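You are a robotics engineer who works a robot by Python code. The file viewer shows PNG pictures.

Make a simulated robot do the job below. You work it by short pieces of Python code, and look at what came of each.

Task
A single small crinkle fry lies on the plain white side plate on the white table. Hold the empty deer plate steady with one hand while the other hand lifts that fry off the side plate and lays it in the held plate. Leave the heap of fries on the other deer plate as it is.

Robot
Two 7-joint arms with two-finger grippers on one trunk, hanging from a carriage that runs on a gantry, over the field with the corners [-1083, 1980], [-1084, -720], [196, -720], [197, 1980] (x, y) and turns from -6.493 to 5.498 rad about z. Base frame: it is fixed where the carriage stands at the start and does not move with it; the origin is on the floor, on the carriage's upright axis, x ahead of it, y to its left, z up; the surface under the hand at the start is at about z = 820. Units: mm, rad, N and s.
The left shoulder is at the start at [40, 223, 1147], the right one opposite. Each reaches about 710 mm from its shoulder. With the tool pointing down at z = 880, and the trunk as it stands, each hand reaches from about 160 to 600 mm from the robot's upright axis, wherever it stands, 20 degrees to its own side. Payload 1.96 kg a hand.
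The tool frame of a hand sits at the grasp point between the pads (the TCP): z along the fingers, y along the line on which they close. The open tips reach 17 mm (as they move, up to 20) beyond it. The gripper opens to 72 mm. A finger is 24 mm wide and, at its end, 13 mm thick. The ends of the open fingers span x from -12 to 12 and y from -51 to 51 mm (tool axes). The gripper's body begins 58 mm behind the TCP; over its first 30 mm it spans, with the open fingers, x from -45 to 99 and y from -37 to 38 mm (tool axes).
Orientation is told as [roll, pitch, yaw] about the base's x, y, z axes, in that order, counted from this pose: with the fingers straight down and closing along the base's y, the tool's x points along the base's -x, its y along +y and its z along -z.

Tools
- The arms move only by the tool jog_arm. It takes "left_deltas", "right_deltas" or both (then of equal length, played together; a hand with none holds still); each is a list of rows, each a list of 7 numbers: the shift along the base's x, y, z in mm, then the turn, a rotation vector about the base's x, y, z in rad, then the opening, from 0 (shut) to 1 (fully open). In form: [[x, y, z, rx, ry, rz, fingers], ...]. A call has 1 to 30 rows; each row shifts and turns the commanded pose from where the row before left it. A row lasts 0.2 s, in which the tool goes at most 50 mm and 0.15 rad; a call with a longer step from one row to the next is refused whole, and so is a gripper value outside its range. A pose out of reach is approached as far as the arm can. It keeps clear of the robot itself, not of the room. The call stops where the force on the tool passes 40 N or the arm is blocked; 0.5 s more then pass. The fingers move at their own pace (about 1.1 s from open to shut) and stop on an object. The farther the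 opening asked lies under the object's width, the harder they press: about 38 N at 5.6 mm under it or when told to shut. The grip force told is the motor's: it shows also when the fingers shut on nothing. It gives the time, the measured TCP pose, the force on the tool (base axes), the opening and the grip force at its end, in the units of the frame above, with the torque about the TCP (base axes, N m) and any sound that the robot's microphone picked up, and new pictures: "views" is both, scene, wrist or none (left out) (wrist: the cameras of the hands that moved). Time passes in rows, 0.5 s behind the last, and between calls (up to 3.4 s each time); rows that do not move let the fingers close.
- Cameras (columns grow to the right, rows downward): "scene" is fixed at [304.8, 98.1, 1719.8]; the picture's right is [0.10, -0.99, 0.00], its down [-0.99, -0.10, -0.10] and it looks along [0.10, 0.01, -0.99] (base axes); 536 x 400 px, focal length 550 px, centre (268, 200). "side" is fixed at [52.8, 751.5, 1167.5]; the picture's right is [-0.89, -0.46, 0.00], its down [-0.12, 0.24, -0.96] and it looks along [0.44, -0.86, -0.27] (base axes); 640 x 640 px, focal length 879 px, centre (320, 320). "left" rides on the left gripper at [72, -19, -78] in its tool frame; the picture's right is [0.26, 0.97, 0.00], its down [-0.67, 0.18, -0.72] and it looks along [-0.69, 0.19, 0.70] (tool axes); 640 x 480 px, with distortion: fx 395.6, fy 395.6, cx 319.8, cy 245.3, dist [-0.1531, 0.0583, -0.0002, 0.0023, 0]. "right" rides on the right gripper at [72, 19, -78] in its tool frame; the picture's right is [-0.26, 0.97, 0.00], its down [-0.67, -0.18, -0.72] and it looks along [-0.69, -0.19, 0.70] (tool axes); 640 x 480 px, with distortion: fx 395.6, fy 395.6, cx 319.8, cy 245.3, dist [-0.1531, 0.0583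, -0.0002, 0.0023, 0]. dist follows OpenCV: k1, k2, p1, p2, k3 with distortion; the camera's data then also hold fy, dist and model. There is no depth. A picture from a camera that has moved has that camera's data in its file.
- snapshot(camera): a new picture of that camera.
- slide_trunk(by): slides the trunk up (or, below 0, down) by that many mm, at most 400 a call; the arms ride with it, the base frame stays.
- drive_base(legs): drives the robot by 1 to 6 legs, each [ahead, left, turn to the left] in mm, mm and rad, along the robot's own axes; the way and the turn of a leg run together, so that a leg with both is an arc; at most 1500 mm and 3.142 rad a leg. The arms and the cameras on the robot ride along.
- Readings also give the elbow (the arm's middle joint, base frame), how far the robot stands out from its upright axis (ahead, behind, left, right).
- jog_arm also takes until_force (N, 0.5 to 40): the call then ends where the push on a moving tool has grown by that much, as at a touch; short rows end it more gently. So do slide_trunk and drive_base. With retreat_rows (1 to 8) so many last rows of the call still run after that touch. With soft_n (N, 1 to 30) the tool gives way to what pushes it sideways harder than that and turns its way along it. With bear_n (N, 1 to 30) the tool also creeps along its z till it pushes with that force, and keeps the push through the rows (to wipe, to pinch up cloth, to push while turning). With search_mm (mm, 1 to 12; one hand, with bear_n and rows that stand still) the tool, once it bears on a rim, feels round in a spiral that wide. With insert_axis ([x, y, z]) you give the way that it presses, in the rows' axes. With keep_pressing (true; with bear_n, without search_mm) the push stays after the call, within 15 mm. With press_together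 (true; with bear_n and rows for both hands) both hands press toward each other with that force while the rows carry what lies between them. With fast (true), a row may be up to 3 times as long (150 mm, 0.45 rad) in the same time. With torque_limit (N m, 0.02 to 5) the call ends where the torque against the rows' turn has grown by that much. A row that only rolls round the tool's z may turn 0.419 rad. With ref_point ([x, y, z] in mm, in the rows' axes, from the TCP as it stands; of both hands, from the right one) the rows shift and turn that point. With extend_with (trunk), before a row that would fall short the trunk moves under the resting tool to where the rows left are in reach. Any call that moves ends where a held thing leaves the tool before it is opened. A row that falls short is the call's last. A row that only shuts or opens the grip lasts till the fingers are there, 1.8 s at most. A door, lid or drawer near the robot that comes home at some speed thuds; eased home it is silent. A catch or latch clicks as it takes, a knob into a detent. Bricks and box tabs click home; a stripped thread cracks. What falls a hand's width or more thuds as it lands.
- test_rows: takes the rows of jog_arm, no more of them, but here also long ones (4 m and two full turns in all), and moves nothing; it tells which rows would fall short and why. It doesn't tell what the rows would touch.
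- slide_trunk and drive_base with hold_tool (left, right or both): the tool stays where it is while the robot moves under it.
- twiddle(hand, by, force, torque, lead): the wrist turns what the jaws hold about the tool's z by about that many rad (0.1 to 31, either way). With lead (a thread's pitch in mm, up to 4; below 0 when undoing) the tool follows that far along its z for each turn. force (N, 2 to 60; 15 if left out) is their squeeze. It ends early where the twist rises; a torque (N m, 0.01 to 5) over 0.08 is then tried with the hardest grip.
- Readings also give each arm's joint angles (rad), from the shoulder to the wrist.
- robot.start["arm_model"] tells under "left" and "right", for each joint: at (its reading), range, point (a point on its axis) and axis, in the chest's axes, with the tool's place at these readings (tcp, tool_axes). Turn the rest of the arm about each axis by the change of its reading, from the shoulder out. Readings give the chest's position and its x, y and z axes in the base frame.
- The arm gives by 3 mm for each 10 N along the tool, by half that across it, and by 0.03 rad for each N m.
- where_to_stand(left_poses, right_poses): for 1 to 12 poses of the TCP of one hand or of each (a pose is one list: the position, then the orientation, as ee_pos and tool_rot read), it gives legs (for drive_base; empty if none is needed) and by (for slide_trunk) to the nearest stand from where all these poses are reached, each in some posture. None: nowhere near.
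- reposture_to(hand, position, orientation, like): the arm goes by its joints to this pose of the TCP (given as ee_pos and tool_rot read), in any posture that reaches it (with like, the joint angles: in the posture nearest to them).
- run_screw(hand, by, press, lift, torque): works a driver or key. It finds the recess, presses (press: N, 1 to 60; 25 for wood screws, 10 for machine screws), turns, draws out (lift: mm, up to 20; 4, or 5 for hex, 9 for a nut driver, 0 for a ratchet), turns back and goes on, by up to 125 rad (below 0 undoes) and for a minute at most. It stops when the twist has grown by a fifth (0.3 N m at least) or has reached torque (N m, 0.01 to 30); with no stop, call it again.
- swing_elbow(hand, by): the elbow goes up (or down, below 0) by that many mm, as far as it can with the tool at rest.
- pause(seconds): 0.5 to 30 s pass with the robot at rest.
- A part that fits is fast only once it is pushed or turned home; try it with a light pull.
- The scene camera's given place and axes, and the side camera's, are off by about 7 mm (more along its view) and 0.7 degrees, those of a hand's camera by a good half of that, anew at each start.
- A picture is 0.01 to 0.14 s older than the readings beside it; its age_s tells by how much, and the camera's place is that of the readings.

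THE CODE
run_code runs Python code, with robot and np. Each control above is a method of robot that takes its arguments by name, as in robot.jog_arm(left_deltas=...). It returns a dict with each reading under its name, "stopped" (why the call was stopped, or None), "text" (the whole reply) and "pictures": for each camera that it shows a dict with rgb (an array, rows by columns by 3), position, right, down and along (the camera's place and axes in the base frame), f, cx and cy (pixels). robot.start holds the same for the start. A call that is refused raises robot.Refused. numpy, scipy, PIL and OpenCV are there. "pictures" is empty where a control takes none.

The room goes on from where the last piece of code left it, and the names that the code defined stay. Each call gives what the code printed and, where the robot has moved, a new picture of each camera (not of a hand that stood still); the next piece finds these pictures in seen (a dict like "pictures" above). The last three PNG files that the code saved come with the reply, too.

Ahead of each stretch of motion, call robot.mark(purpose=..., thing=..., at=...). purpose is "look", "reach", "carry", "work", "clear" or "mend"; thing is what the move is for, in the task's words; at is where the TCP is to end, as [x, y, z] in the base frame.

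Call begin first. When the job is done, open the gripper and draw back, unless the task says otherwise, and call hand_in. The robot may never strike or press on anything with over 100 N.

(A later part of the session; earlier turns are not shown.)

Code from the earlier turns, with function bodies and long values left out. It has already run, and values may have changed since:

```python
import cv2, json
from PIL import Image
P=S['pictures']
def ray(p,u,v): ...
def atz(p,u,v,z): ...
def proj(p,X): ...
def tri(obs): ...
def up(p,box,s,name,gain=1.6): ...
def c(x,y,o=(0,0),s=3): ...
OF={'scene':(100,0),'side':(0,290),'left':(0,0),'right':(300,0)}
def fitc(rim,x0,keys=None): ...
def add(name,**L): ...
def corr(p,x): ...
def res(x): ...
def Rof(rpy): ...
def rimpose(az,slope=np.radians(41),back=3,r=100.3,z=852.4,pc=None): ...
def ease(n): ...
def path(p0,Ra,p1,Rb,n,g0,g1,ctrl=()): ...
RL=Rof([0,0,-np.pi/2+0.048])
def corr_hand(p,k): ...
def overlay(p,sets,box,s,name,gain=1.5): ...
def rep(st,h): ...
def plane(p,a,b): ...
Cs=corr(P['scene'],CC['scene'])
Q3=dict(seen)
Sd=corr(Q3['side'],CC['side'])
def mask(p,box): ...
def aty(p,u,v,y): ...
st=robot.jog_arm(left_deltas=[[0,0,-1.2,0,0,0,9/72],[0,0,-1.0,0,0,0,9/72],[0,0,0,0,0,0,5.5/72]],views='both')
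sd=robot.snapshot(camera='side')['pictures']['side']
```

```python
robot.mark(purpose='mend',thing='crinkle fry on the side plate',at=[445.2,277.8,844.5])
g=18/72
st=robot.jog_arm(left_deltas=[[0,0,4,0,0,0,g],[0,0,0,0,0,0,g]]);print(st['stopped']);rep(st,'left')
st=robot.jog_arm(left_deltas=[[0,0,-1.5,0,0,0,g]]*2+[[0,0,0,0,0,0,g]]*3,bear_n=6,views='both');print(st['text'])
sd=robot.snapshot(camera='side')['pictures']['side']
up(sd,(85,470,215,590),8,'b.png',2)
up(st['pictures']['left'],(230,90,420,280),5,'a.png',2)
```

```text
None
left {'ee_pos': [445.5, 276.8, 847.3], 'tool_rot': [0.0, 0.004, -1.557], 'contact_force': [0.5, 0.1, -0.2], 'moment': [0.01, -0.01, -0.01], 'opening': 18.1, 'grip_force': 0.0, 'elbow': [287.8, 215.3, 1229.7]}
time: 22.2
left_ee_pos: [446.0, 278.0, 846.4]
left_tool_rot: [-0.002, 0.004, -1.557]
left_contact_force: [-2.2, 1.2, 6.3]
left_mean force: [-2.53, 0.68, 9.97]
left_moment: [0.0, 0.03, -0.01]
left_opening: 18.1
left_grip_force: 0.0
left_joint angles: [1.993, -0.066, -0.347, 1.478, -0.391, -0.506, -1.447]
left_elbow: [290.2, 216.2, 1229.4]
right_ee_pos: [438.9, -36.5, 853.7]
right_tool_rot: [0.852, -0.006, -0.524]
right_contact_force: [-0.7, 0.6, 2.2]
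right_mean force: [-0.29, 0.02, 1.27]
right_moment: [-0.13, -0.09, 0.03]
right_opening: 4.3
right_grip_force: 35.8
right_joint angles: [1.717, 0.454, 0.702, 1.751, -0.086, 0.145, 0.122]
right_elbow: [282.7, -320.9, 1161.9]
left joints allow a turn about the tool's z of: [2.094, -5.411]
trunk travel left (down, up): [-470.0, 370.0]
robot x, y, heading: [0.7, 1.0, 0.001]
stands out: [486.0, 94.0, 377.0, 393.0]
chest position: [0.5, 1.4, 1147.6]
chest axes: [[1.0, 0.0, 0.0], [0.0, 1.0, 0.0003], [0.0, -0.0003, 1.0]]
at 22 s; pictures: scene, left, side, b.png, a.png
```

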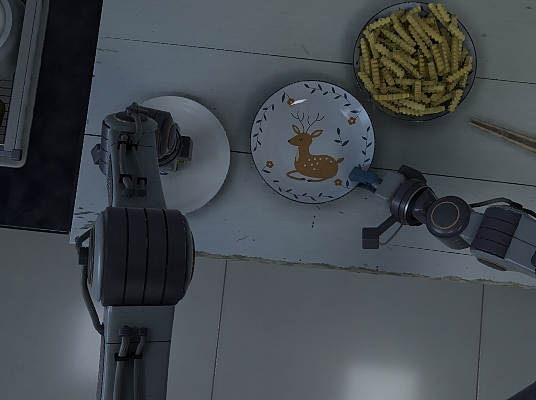

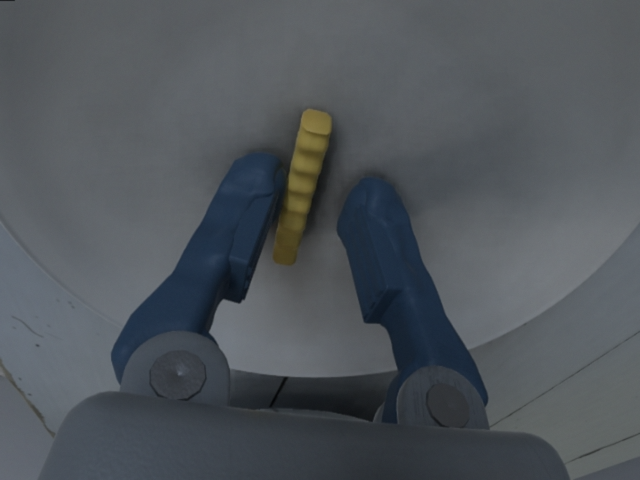

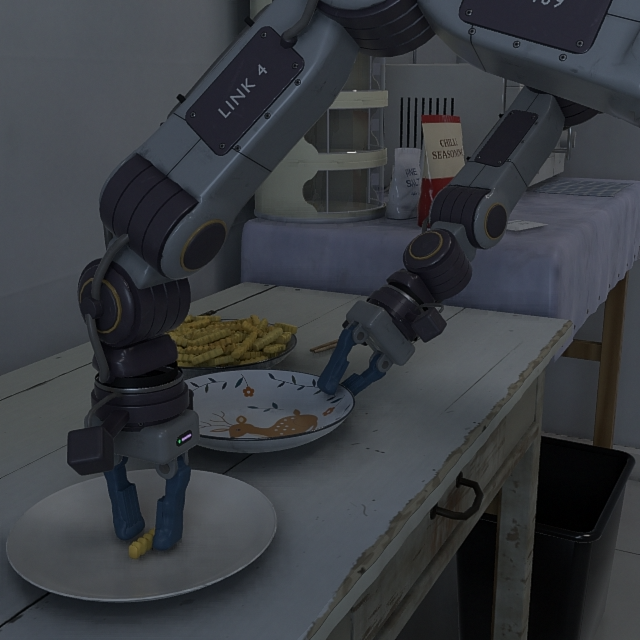

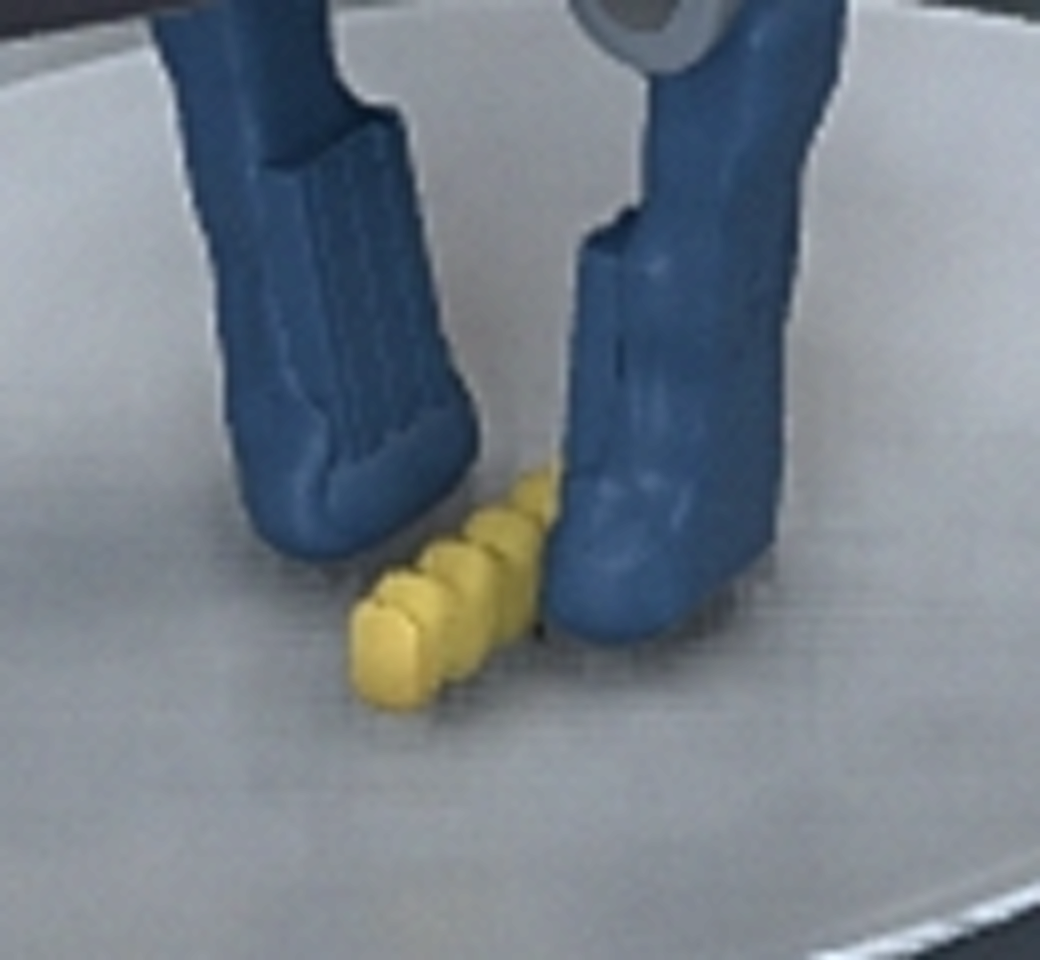

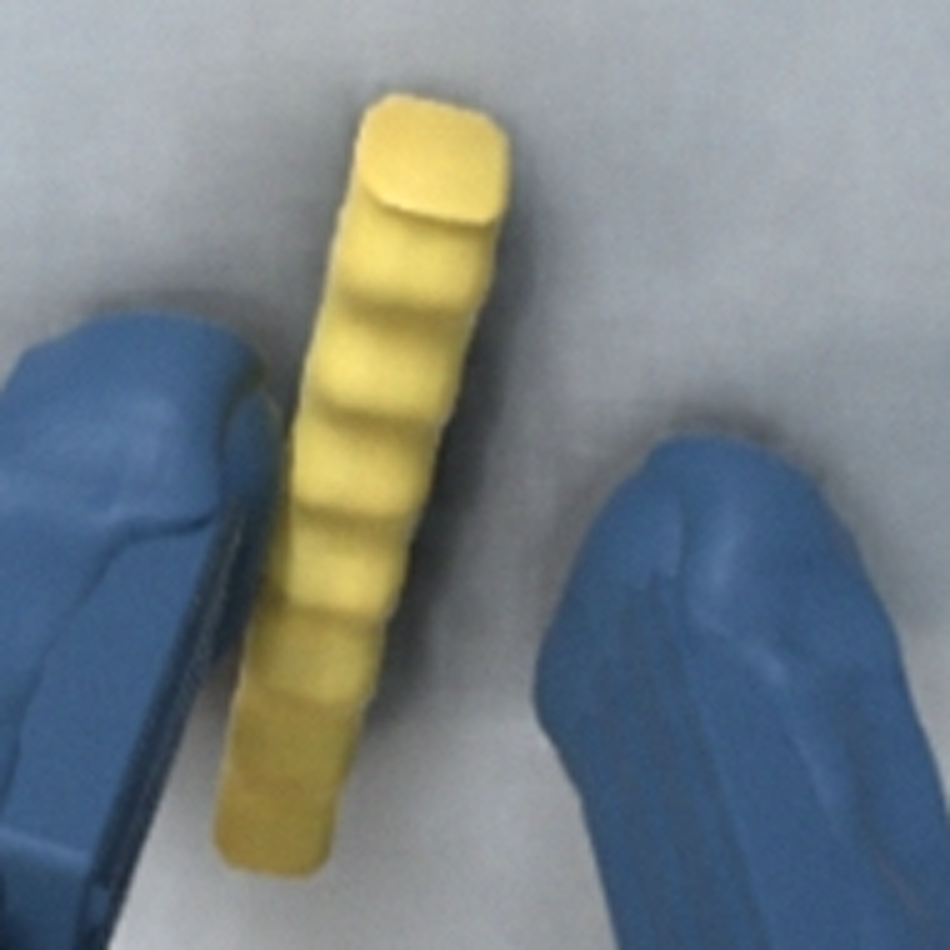

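```python
L=corr_hand(seen['left'],'left');tp=np.array(st['left_ee_pos'])
for n,q,z in[('end c',(434,158),832),('end l',(358,150),832),('end r',(509,170),832),('mid top l',(292,480),836),('mid top r',(425,490),834),('far l',(215,845),836),('far r',(332,850),835),('near pad',(281,450),833),('near pad2',(258,600),833),('far pad',(536,680),833),('far pad2',(580,550),833)]:
    print(n,(atz(L,*c(*q,(230,90),5),z)-tp).round(1))
for n,q,y in[('fry bottom',(390,711),301.5),('fry top',(380,603),301.5),('fry left',(351,650),301.5),('fry right',(425,665),301.5)]:
    print(n,aty(Sd,*c(*q,(85,470),8),y))
print(robot.snapshot(camera='left')['text'])
```

```text
end c [ -7.7  25.7 -14.4]
end l [-11.5  25.1 -14.4]
end r [ -3.9  26.1 -14.4]
mid top l [-10.5   7.  -10.4]
mid top r [ -2.9   6.9 -12.4]
far l [ -8.8 -22.9 -10.4]
far r [ -1.1 -22.3 -11.4]
near pad [-11.2   6.6 -13.4]
near pad2 [-10.1  -4.4 -13.4]
far pad [  7.8  -5.9 -13.4]
far pad2 [  7.1   4.5 -13.4]
fry bottom [439.3 301.5 825.1]
fry top [439.7 301.5 836.1]
fry left [443.4 301.5 830.2]
fry right [434.9 301.5 831. ]
taken
at 22 s; pictures: none, as the robot has not moved
```

```python
robot.mark(purpose='mend',thing='crinkle fry on the side plate',at=[441.3,278.0,846.3])
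st=robot.jog_arm(left_deltas=[[-1,0,1.8,0,0,0.01,g],[-3.4,0.3,0,0,0,0.02,g]],views='both');print(st['stopped']);rep(st,'left')
up(st['pictures']['left'],(230,90,420,280),5,'a.png',2)
```

```text
None
left {'ee_pos': [440.6, 277.0, 845.4], 'tool_rot': [0.003, -0.002, -1.522], 'contact_force': [-0.7, 0.1, 0.8], 'moment': [0.0, 0.01, -0.01], 'opening': 18.1, 'grip_force': 0.1, 'elbow': [289.0, 216.8, 1237.4]}
at 23 s; pictures: scene, left, side, a.png
```

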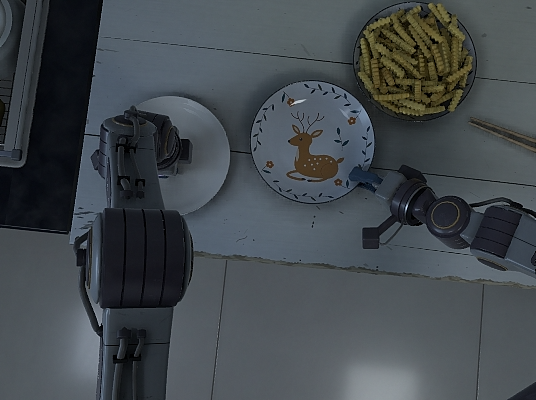

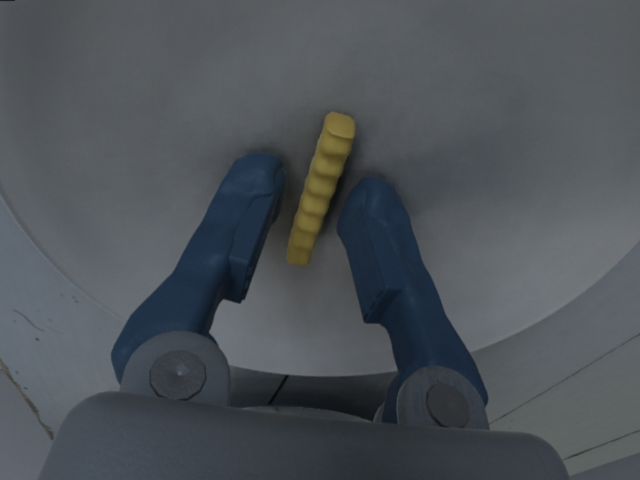

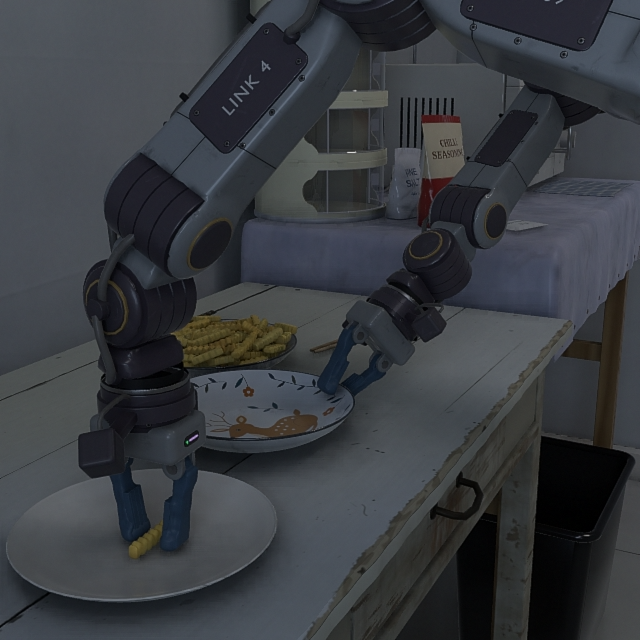

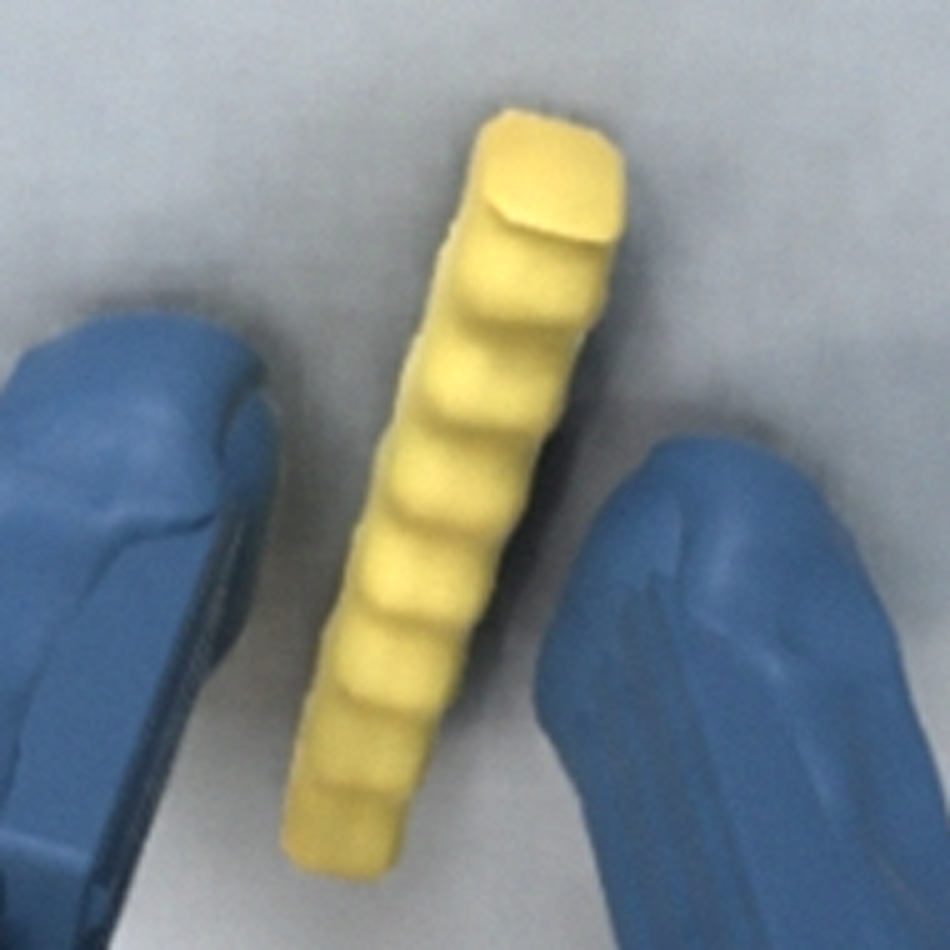

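```python
robot.mark(purpose='reach',thing='crinkle fry on the side plate',at=[440.6,277.0,844.5])
gf=5.5/72
st=robot.jog_arm(left_deltas=[[0,0,-1.1,0,0,0,13/72],[0,0,0,0,0,0,gf]],views='both');print(st['stopped']);rep(st,'left');rep(st,'right')
sd=robot.snapshot(camera='side')['pictures']['side']
up(sd,(85,470,215,590),8,'b.png',2)
up(st['pictures']['left'],(230,90,420,280),5,'a.png',2)
```

```text
None
left {'ee_pos': [439.8, 276.0, 844.8], 'tool_rot': [0.003, -0.002, -1.522], 'contact_force': [0.0, -0.5, 0.9], 'moment': [0.0, 0.0, 0.03], 'opening': 7.9, 'grip_force': 11.7, 'elbow': [285.8, 214.8, 1232.2]}
right {'ee_pos': [439.0, -36.6, 853.7], 'tool_rot': [0.853, -0.006, -0.521], 'contact_force': [0.3, 1.0, 1.0], 'moment': [-0.1, -0.06, 0.03], 'opening': 4.3, 'grip_force': 36.0, 'elbow': [282.7, -320.9, 1161.9]}
at 24 s; pictures: scene, left, side, b.png, a.png
```

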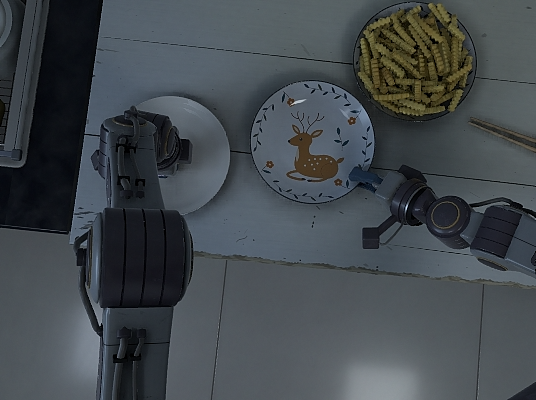

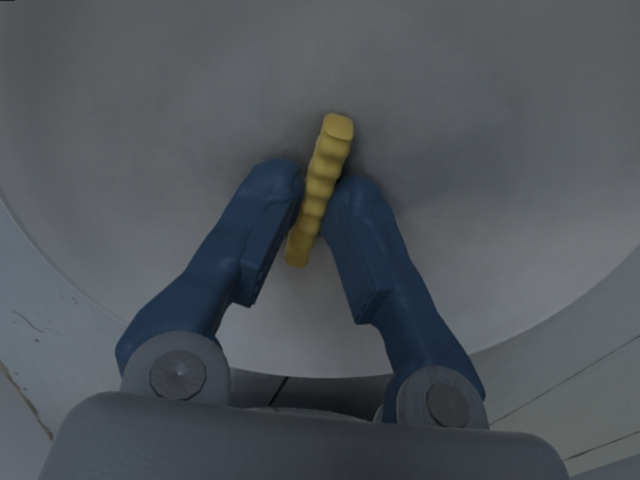

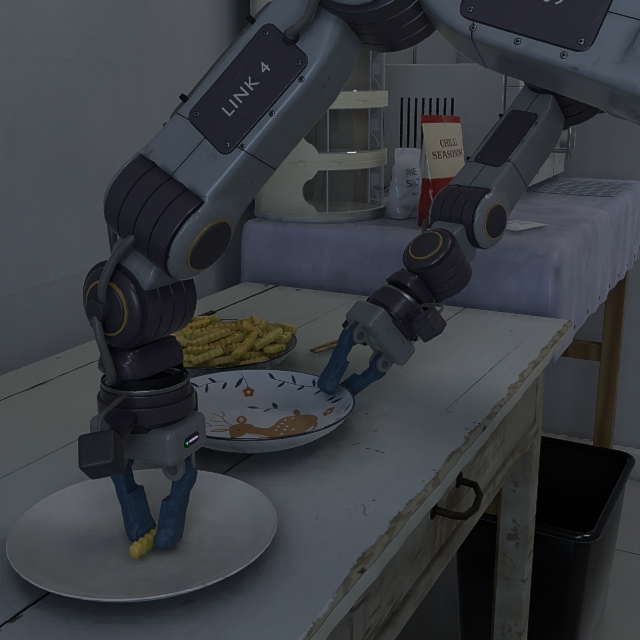

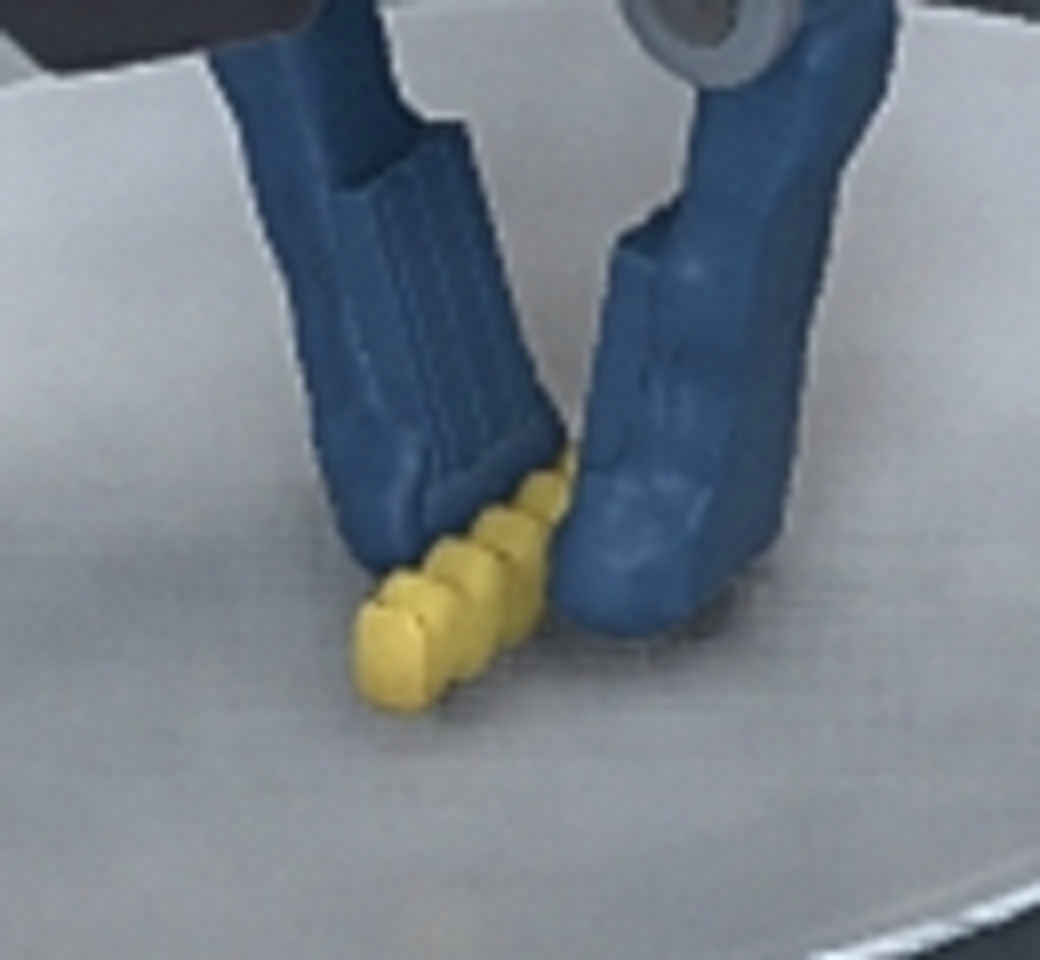

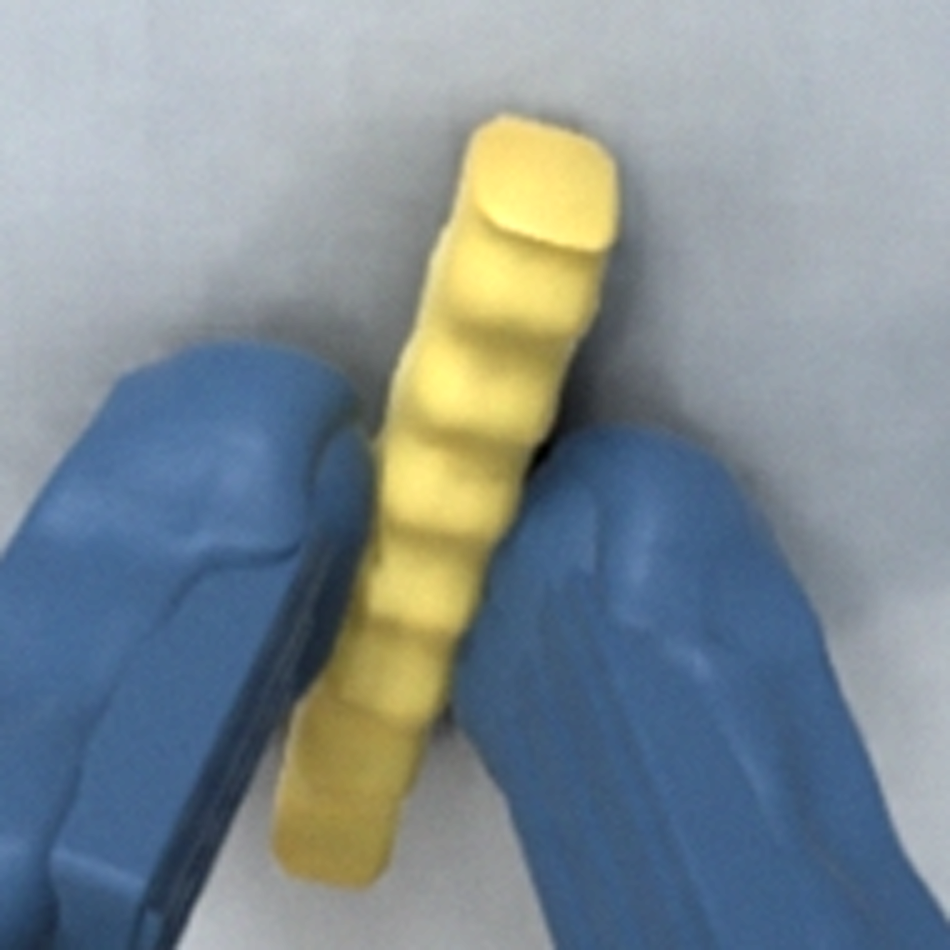

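```python
robot.mark(purpose='carry',thing='crinkle fry into the held deer plate',at=[489,53,849])
p0=np.array(st['left_ee_pos']);p1=np.array([489,53,860.])
rows=path(p0,RL,p1,RL,20,gf,gf,ctrl=[p0+[0,0,70],(p0+p1)/2+[0,0,75],p1+[0,0,65]])
W=p0+np.cumsum(np.array(rows)[:,:3],0);print(W.round()[6:16]);assert W[(W[:,1]>115)&(W[:,1]<185),2].min()>900
st=robot.jog_arm(left_deltas=rows,views='both');print(st['stopped']);rep(st,'left');rep(st,'right')
sd=robot.snapshot(camera='side')['pictures']['side']
up(sd,(140,320,440,480),4,'b.png',2)
```

```text
[[449. 235. 899.]
 [453. 215. 906.]
 [459. 190. 912.]
 [464. 164. 914.]
 [470. 139. 914.]
 [475. 114. 912.]
 [480.  94. 906.]
 [484.  78. 899.]
 [486.  66. 891.]
 [488.  59. 882.]]
stopped in row 13 (left hand): the held thing left the tool; the commanded pose is now the measured one
left {'ee_pos': [477.5, 110.5, 909.8], 'tool_rot': [0.002, 0.0, -1.521], 'contact_force': [0.3, -0.4, 0.6], 'moment': [0.02, 0.0, -0.01], 'opening': 6.0, 'grip_force': 0.0, 'elbow': [267.5, 146.1, 1254.5]}
right {'ee_pos': [439.0, -36.6, 853.7], 'tool_rot': [0.853, -0.006, -0.521], 'contact_force': [0.9, 1.3, 0.7], 'moment': [-0.13, -0.07, 0.06], 'opening': 4.3, 'grip_force': 35.6, 'elbow': [282.7, -320.9, 1161.9]}
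at 27 s; pictures: scene, left, side, b.png
```

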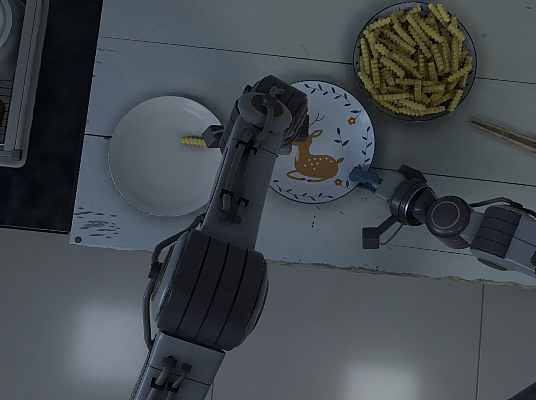

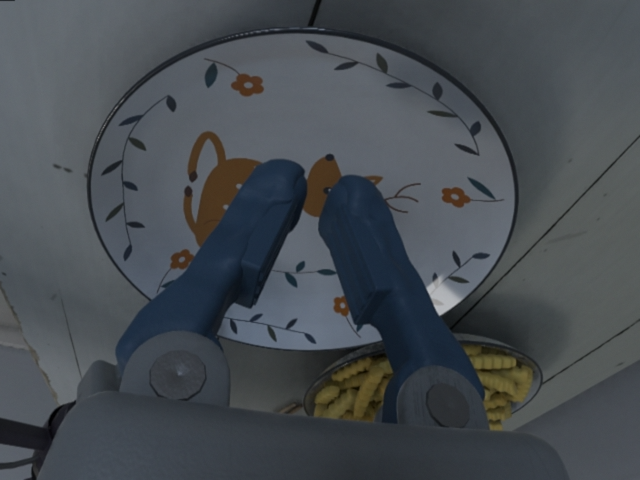

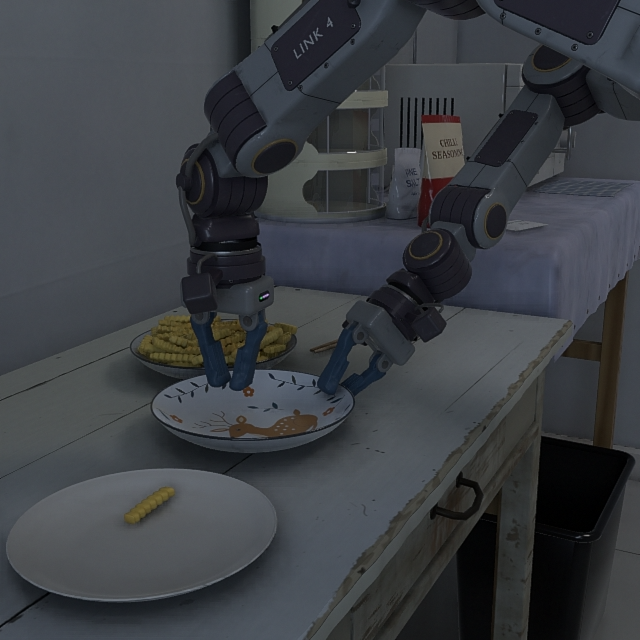

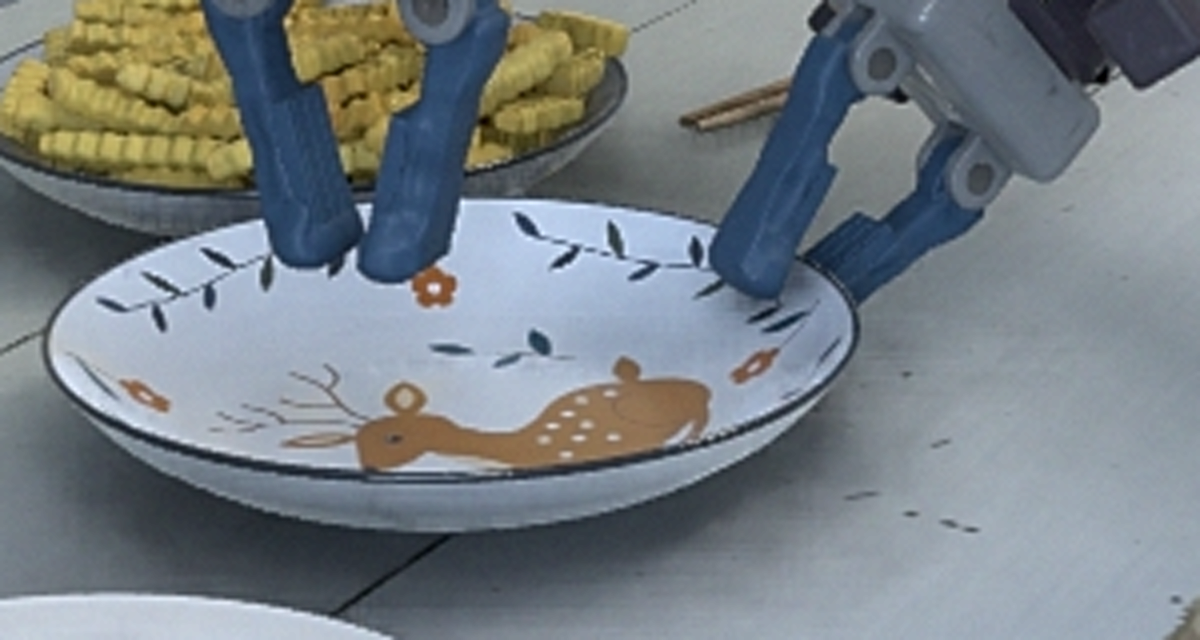

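```python
Q5=dict(seen)
def avg(cam,n=6):
    ps=[robot.snapshot(camera=cam)['pictures'][cam] for _ in range(n)]
    p=dict(ps[0]);p['rgb']=np.mean([q['rgb'].astype(np.float32) for q in ps],0);return p
A_side=avg('side');A_left=avg('left');A_scene=avg('scene')
def crop(p,box,s,gain):
    a=cv2.resize(p['rgb'][box[1]:box[3],box[0]:box[2]].astype(np.float32),None,fx=s,fy=s,interpolation=cv2.INTER_CUBIC)
    return np.clip(a*gain,0,255).astype(np.uint8)
Image.fromarray(np.hstack([crop(A_side,(115,475,185,535),10,2),crop(A_scene,(160,112,230,172),10,2)])).save('a.png')
Image.fromarray(np.vstack([crop(P['side'],(140,130,265,215),9,2.6),crop(A_side,(165,335,290,395),9,2.4)])).save('b.png')
Image.fromarray(crop(A_left,(215,150,425,335),6,2.6)).save('c.png')
```

```text
at 27 s; pictures: a.png, b.png, c.png
```

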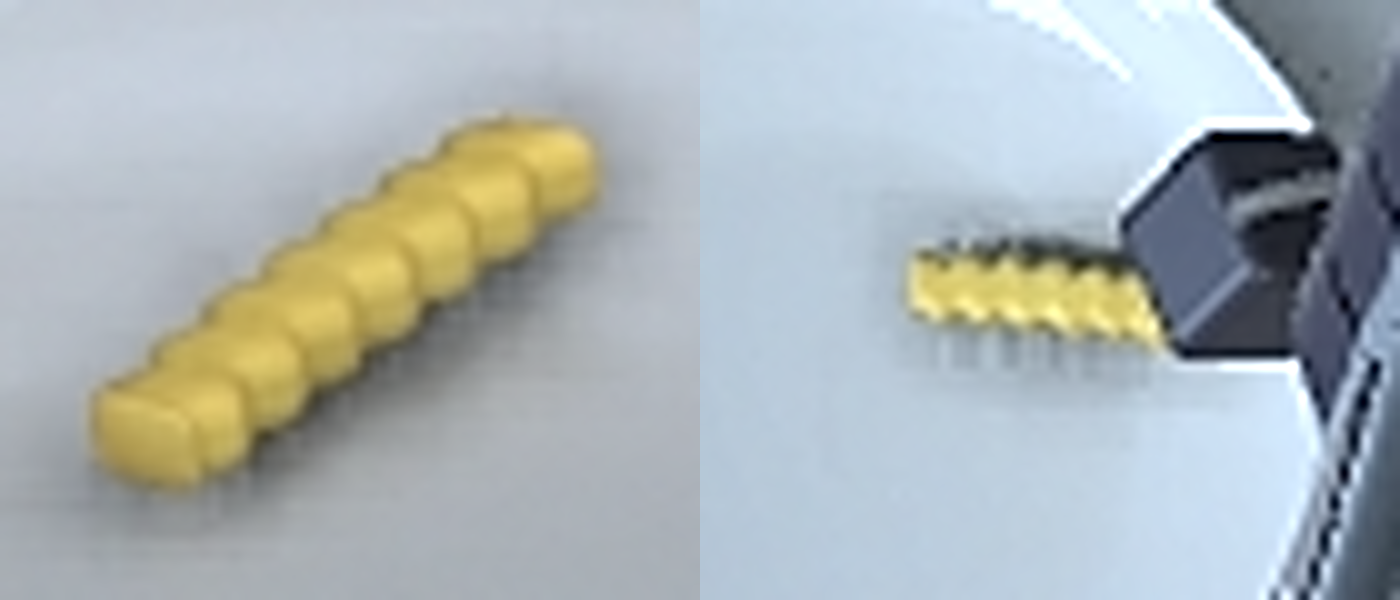

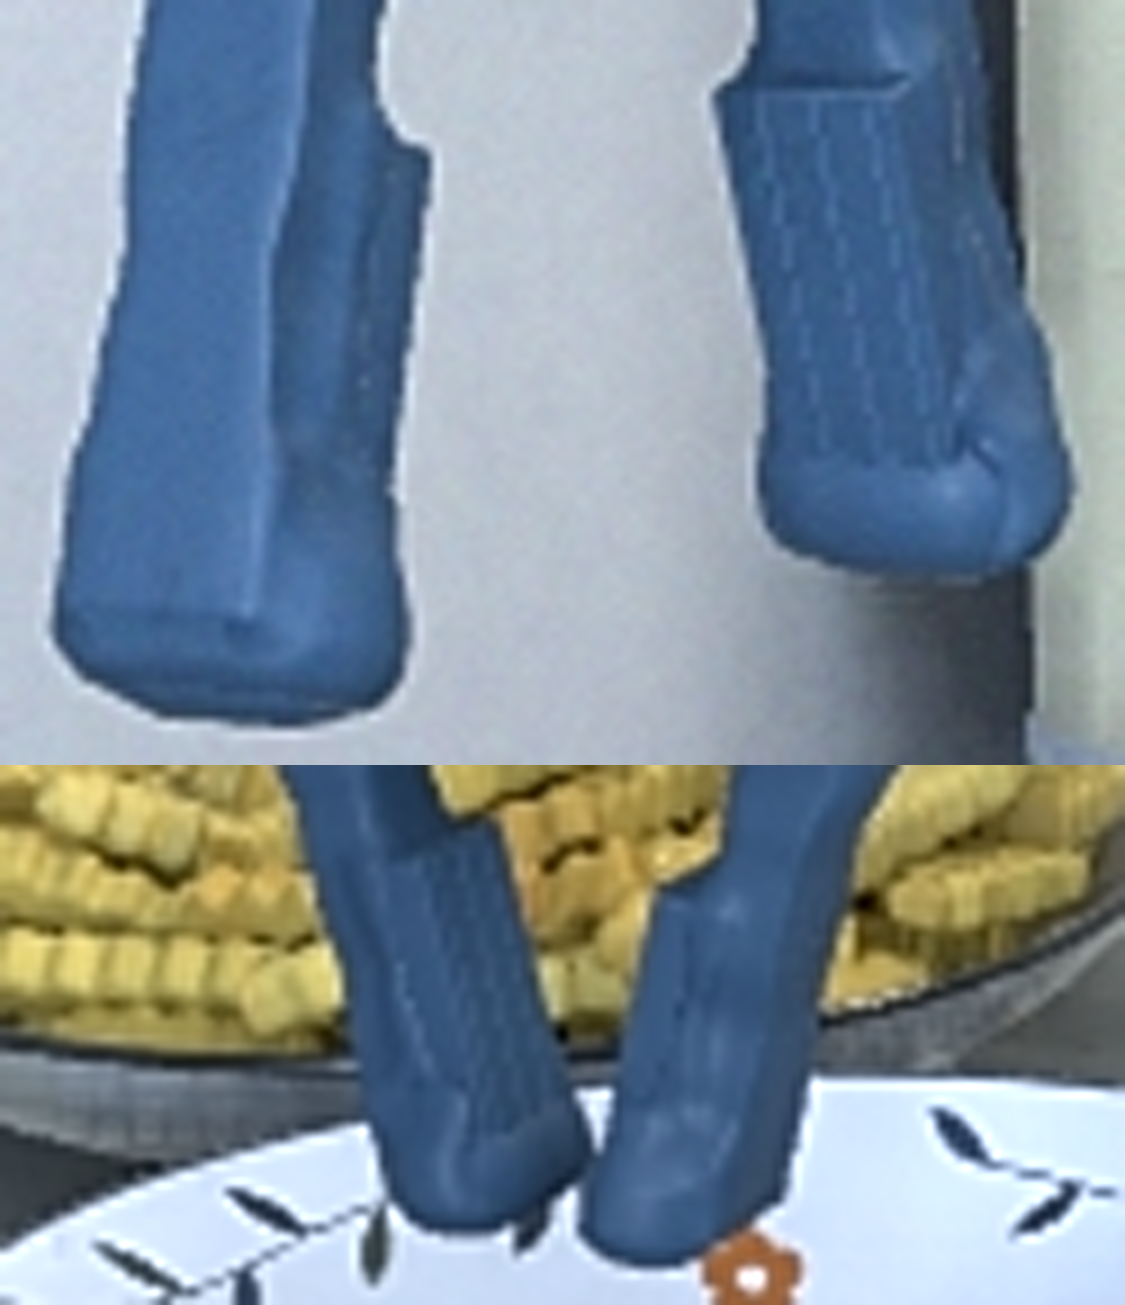

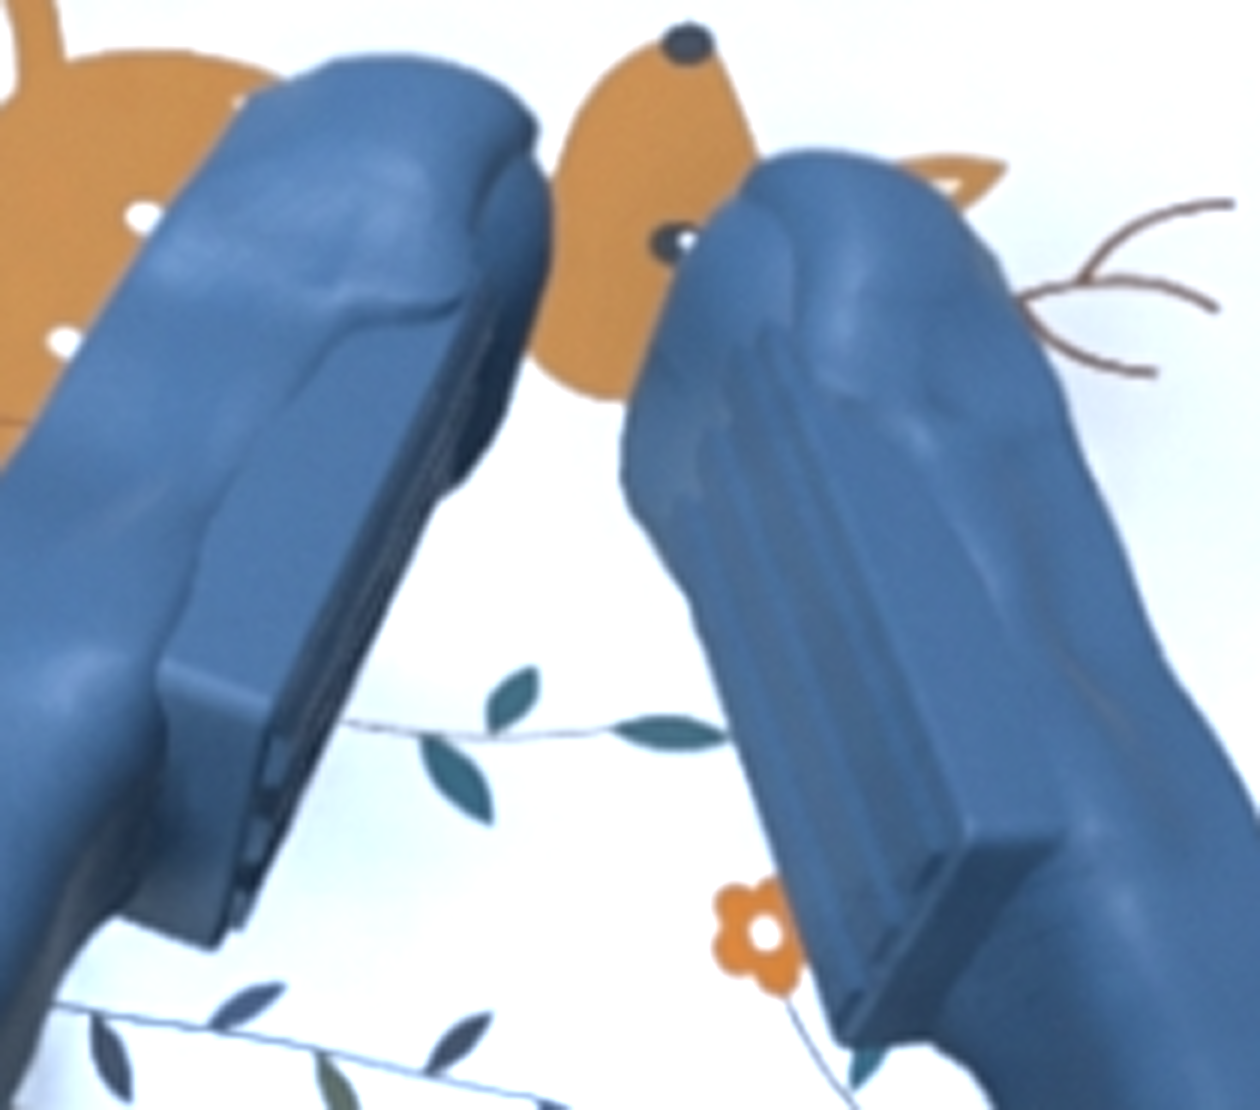

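```python
def soft(p,box):
    a=p['rgb'][box[1]:box[3],box[0]:box[2]].astype(float)
    return np.clip((((a[...,0]+a[...,1])/2-a[...,2])/(a.mean(2)+8)+.05)/.55,0,1)
def axisfit(p,box,urange=None):
    w=soft(p,box);w[w<.15]=0
    v,u=np.mgrid[box[1]:box[3],box[0]:box[2]]
    m=np.array([(w*u).sum(),(w*v).sum()])/w.sum();D=np.c_[u.ravel(),v.ravel()]-m
    C=(D*w.ravel()[:,None]).T@D/w.sum();e,V=np.linalg.eigh(C);d=V[:,1]*np.sign(V[0,1])
    return m,d,np.sqrt(12*e)
for nm,ps,bs,pc,bc in[('start',P['side'],(110,508,180,565),P['scene'],(152,148,192,163)),('now',A_side,(115,478,185,532),A_scene,(176,132,212,152))]:
    m,d,e=axisfit(ps,bs);m2,d2,e2=axisfit(pc,bc);print(nm,m,d,e,m2,d2,e2)
    w=soft(pc,bc);w[w<.15]=0;print(w.sum(0).round(1))
    cols=np.arange(bc[0],bc[2]);cen=(w*np.arange(bc[1],bc[3])[:,None]).sum(0)/(w.sum(0)+1e-9);ok=np.nonzero(w.sum(0)>4)[0][1:-3]
    k=np.polyfit(cols[ok],cen[ok],1);o,n=plane(Cs,(160,np.polyval(k,160)),(200,np.polyval(k,200)))
    for t in(-.43,0,.43):
        o2,dd=ray(Sd,*(m+d*e[1]*t));Y=o2+dd*((o-o2)@n)/(dd@n);print(t,Y.round(1),'r',np.hypot(Y[0]-446.4,Y[1]-277.6).round(1))
print(atz(Cs,*c(208,287,(160,112),10),830),atz(Cs,*c(164,466,OF['scene']),830))
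print(tri([(Cs,*c(208,287,(160,112),10)),(Sd,*c(145,437,(115,475),10))]), tri([(Cs,*c(164,466,OF['scene'])),(Sd,*c(326,890,(85,440),8))]))
up(P['left'],(190,0,430,175),5,'a.png',1)
a=cv2.GaussianBlur(Q3['left']['rgb'].astype(np.float32).mean(2),(0,0),2)[:320]
Image.fromarray(cv2.resize(np.clip((a-80)*6,0,255).astype(np.uint8),None,fx=2,fy=2)).save('b.png')
a=cv2.GaussianBlur(P['left']['rgb'].astype(np.float32).mean(2),(0,0),1)[:175,190:430]
Image.fromarray(cv2.resize(np.clip((a-85)*7,0,255).astype(np.uint8),None,fx=5,fy=5)).save('a.png')
```

```text
start [144.79517739 537.27146144] [ 0.81252931 -0.58292033] [14.35115232 54.4754064 ] [169.87628627 156.16650337] [0.99618659 0.08724833] [ 6.90244695 29.71991753]
[0.  0.  0.9 3.2 5.1 5.6 5.7 6.1 6.3 6.2 6.  5.9 6.4 6.4 6.2 6.2 6.4 6.7
 6.3 6.2 6.3 6.5 6.3 5.9 6.1 6.5 6.2 6.  5.9 6.1 6.1 5.2 4.3 3.3 0.4 0.
 0.  0.  0.  0. ]
-0.43 [446.2 301.2 829.3] r 23.6
0 [446.2 278.9 829.2] r 1.3
0.43 [446.3 255.1 829.2] r 22.5
now [148.39259578 504.63064037] [ 0.81769281 -0.57565482] [13.53754998 54.58974892] [192.97425846 141.05285348] [0.99261764 0.12128566] [ 7.08628285 23.83767367]
[0.  0.  0.  0.  0.8 3.2 5.1 5.8 6.2 6.1 5.9 6.1 6.5 6.7 6.  6.  6.7 6.8
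 6.4 6.1 6.5 7.2 6.7 6.1 6.3 7.  6.4 5.2 4.1 2.6 1.1 0.  0.  0.  0.  0. ]
-0.43 [475.  261.7 830. ] r 32.7
0 [475.6 236.6 830. ] r 50.3
0.43 [476.3 209.9 830.1] r 74.0
[474.40460136 263.43267526 830.        ] [445.51961417 303.13474033 830.        ]
(array([474.1, 263.2, 830.9]), [0.2, 0.2]) (array([445.3, 302.9, 830.5]), [0.1, 0.1])
at 27 s; pictures: b.png, a.png
```

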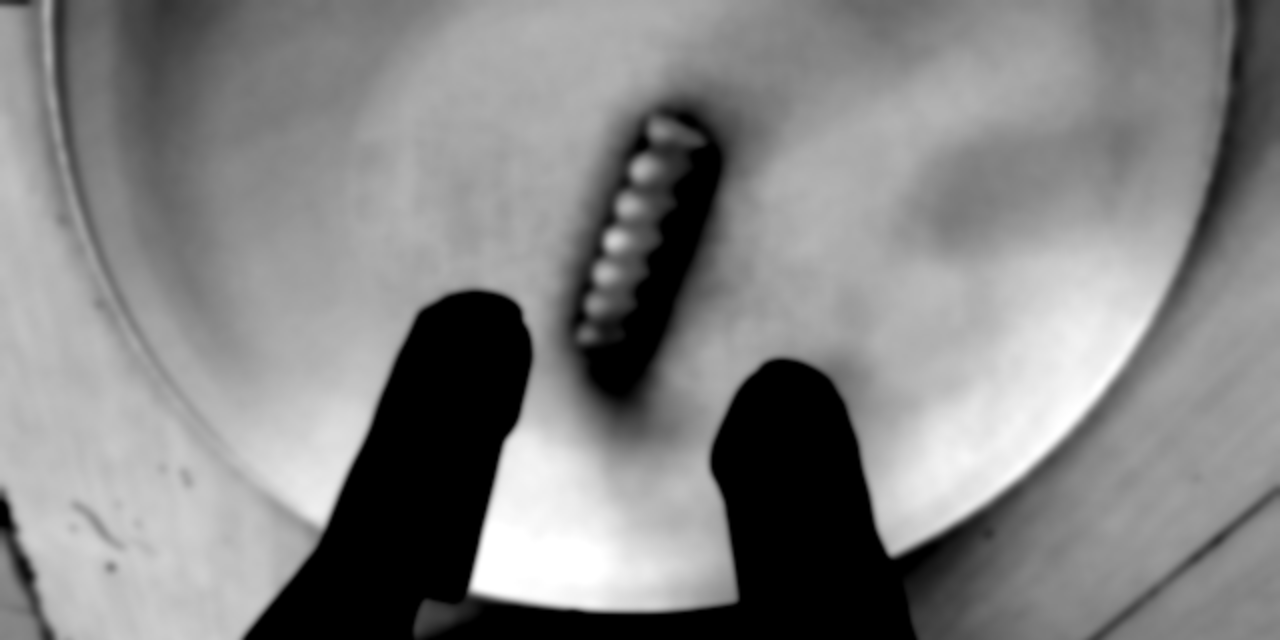

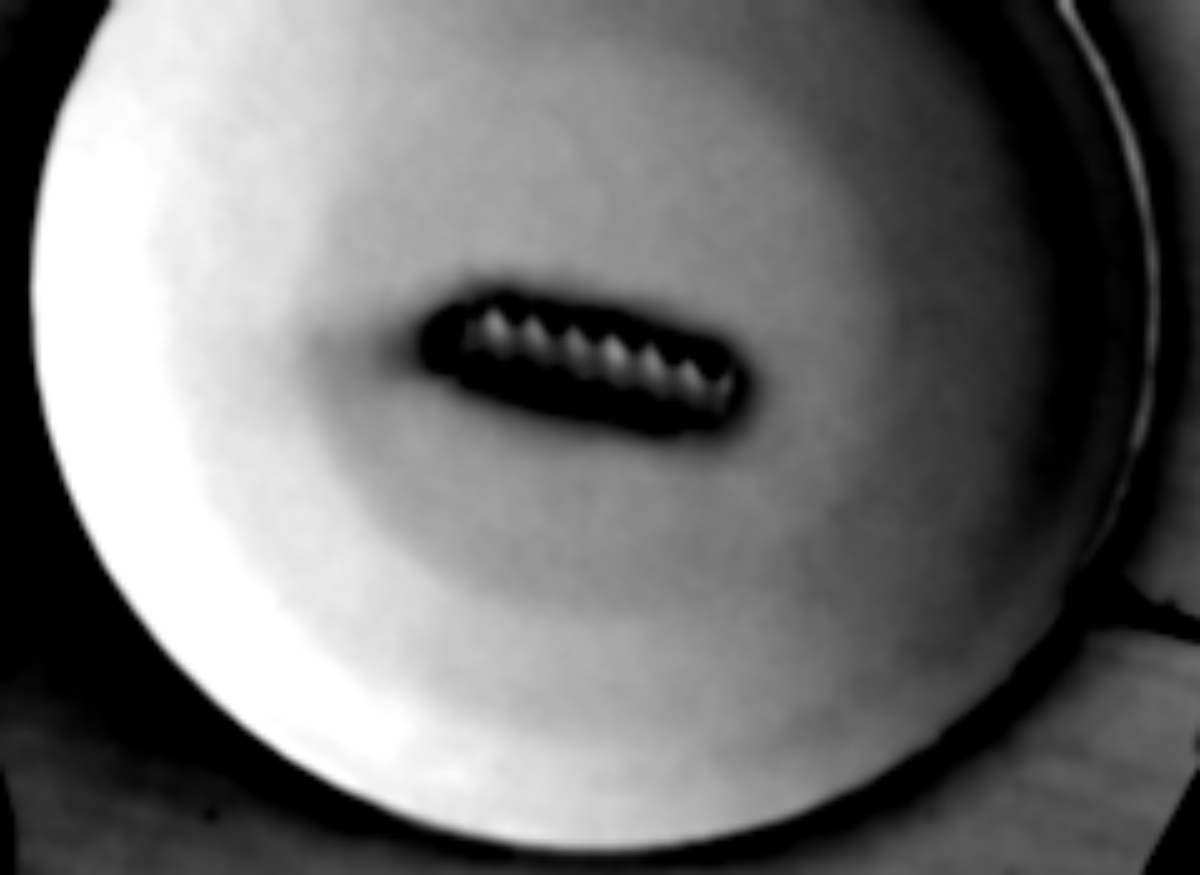

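```python
WC=np.array([446.4,277.6]);fc=np.array([473.5,238.5]);er=(fc-WC)/np.linalg.norm(fc-WC)
def toolR(er,sl):
    e=np.r_[er,0];Z=np.array([0,0,1.])
    tx=-(e*np.cos(sl)+Z*np.sin(sl));tz=e*np.sin(sl)-Z*np.cos(sl)
    return np.c_[tx,np.cross(tz,tx),tz]
RG=toolR(er,np.radians(5.3))
gp=np.r_[WC+er*49,833.5]-RG[:,2]*11
ph=gp+[0,0,32];print(gp,ph)
robot.mark(purpose='mend',thing='crinkle fry on the side plate',at=[float(a) for a in gp])
p0=np.array(st['left_ee_pos'])
rows=path(p0,Rof(st['left_tool_rot']),ph,RG,11,12/72,40/72,ctrl=[ph+[0,0,35]])
st=robot.jog_arm(left_deltas=rows,views='both');print(st['stopped']);rep(st,'left');rep(st,'right')
up(st['pictures']['left'],(230,40,420,230),5,'a.png',2)
```

```text
[473.73390377 238.16252261 844.45297168] [473.73390377 238.16252261 876.45297168]
None
left {'ee_pos': [474.3, 237.2, 877.0], 'tool_rot': [-0.002, -0.096, -0.965], 'contact_force': [0.0, 0.3, 1.1], 'moment': [0.01, -0.01, -0.04], 'opening': 38.8, 'grip_force': 0.1, 'elbow': [277.6, 233.8, 1252.8]}
right {'ee_pos': [438.8, -36.7, 853.9], 'tool_rot': [0.852, -0.009, -0.522], 'contact_force': [-0.2, 0.3, 2.2], 'moment': [-0.13, -0.06, 0.03], 'opening': 4.3, 'grip_force': 36.2, 'elbow': [279.9, -322.5, 1165.7]}
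at 30 s; pictures: scene, left, side, a.png
```

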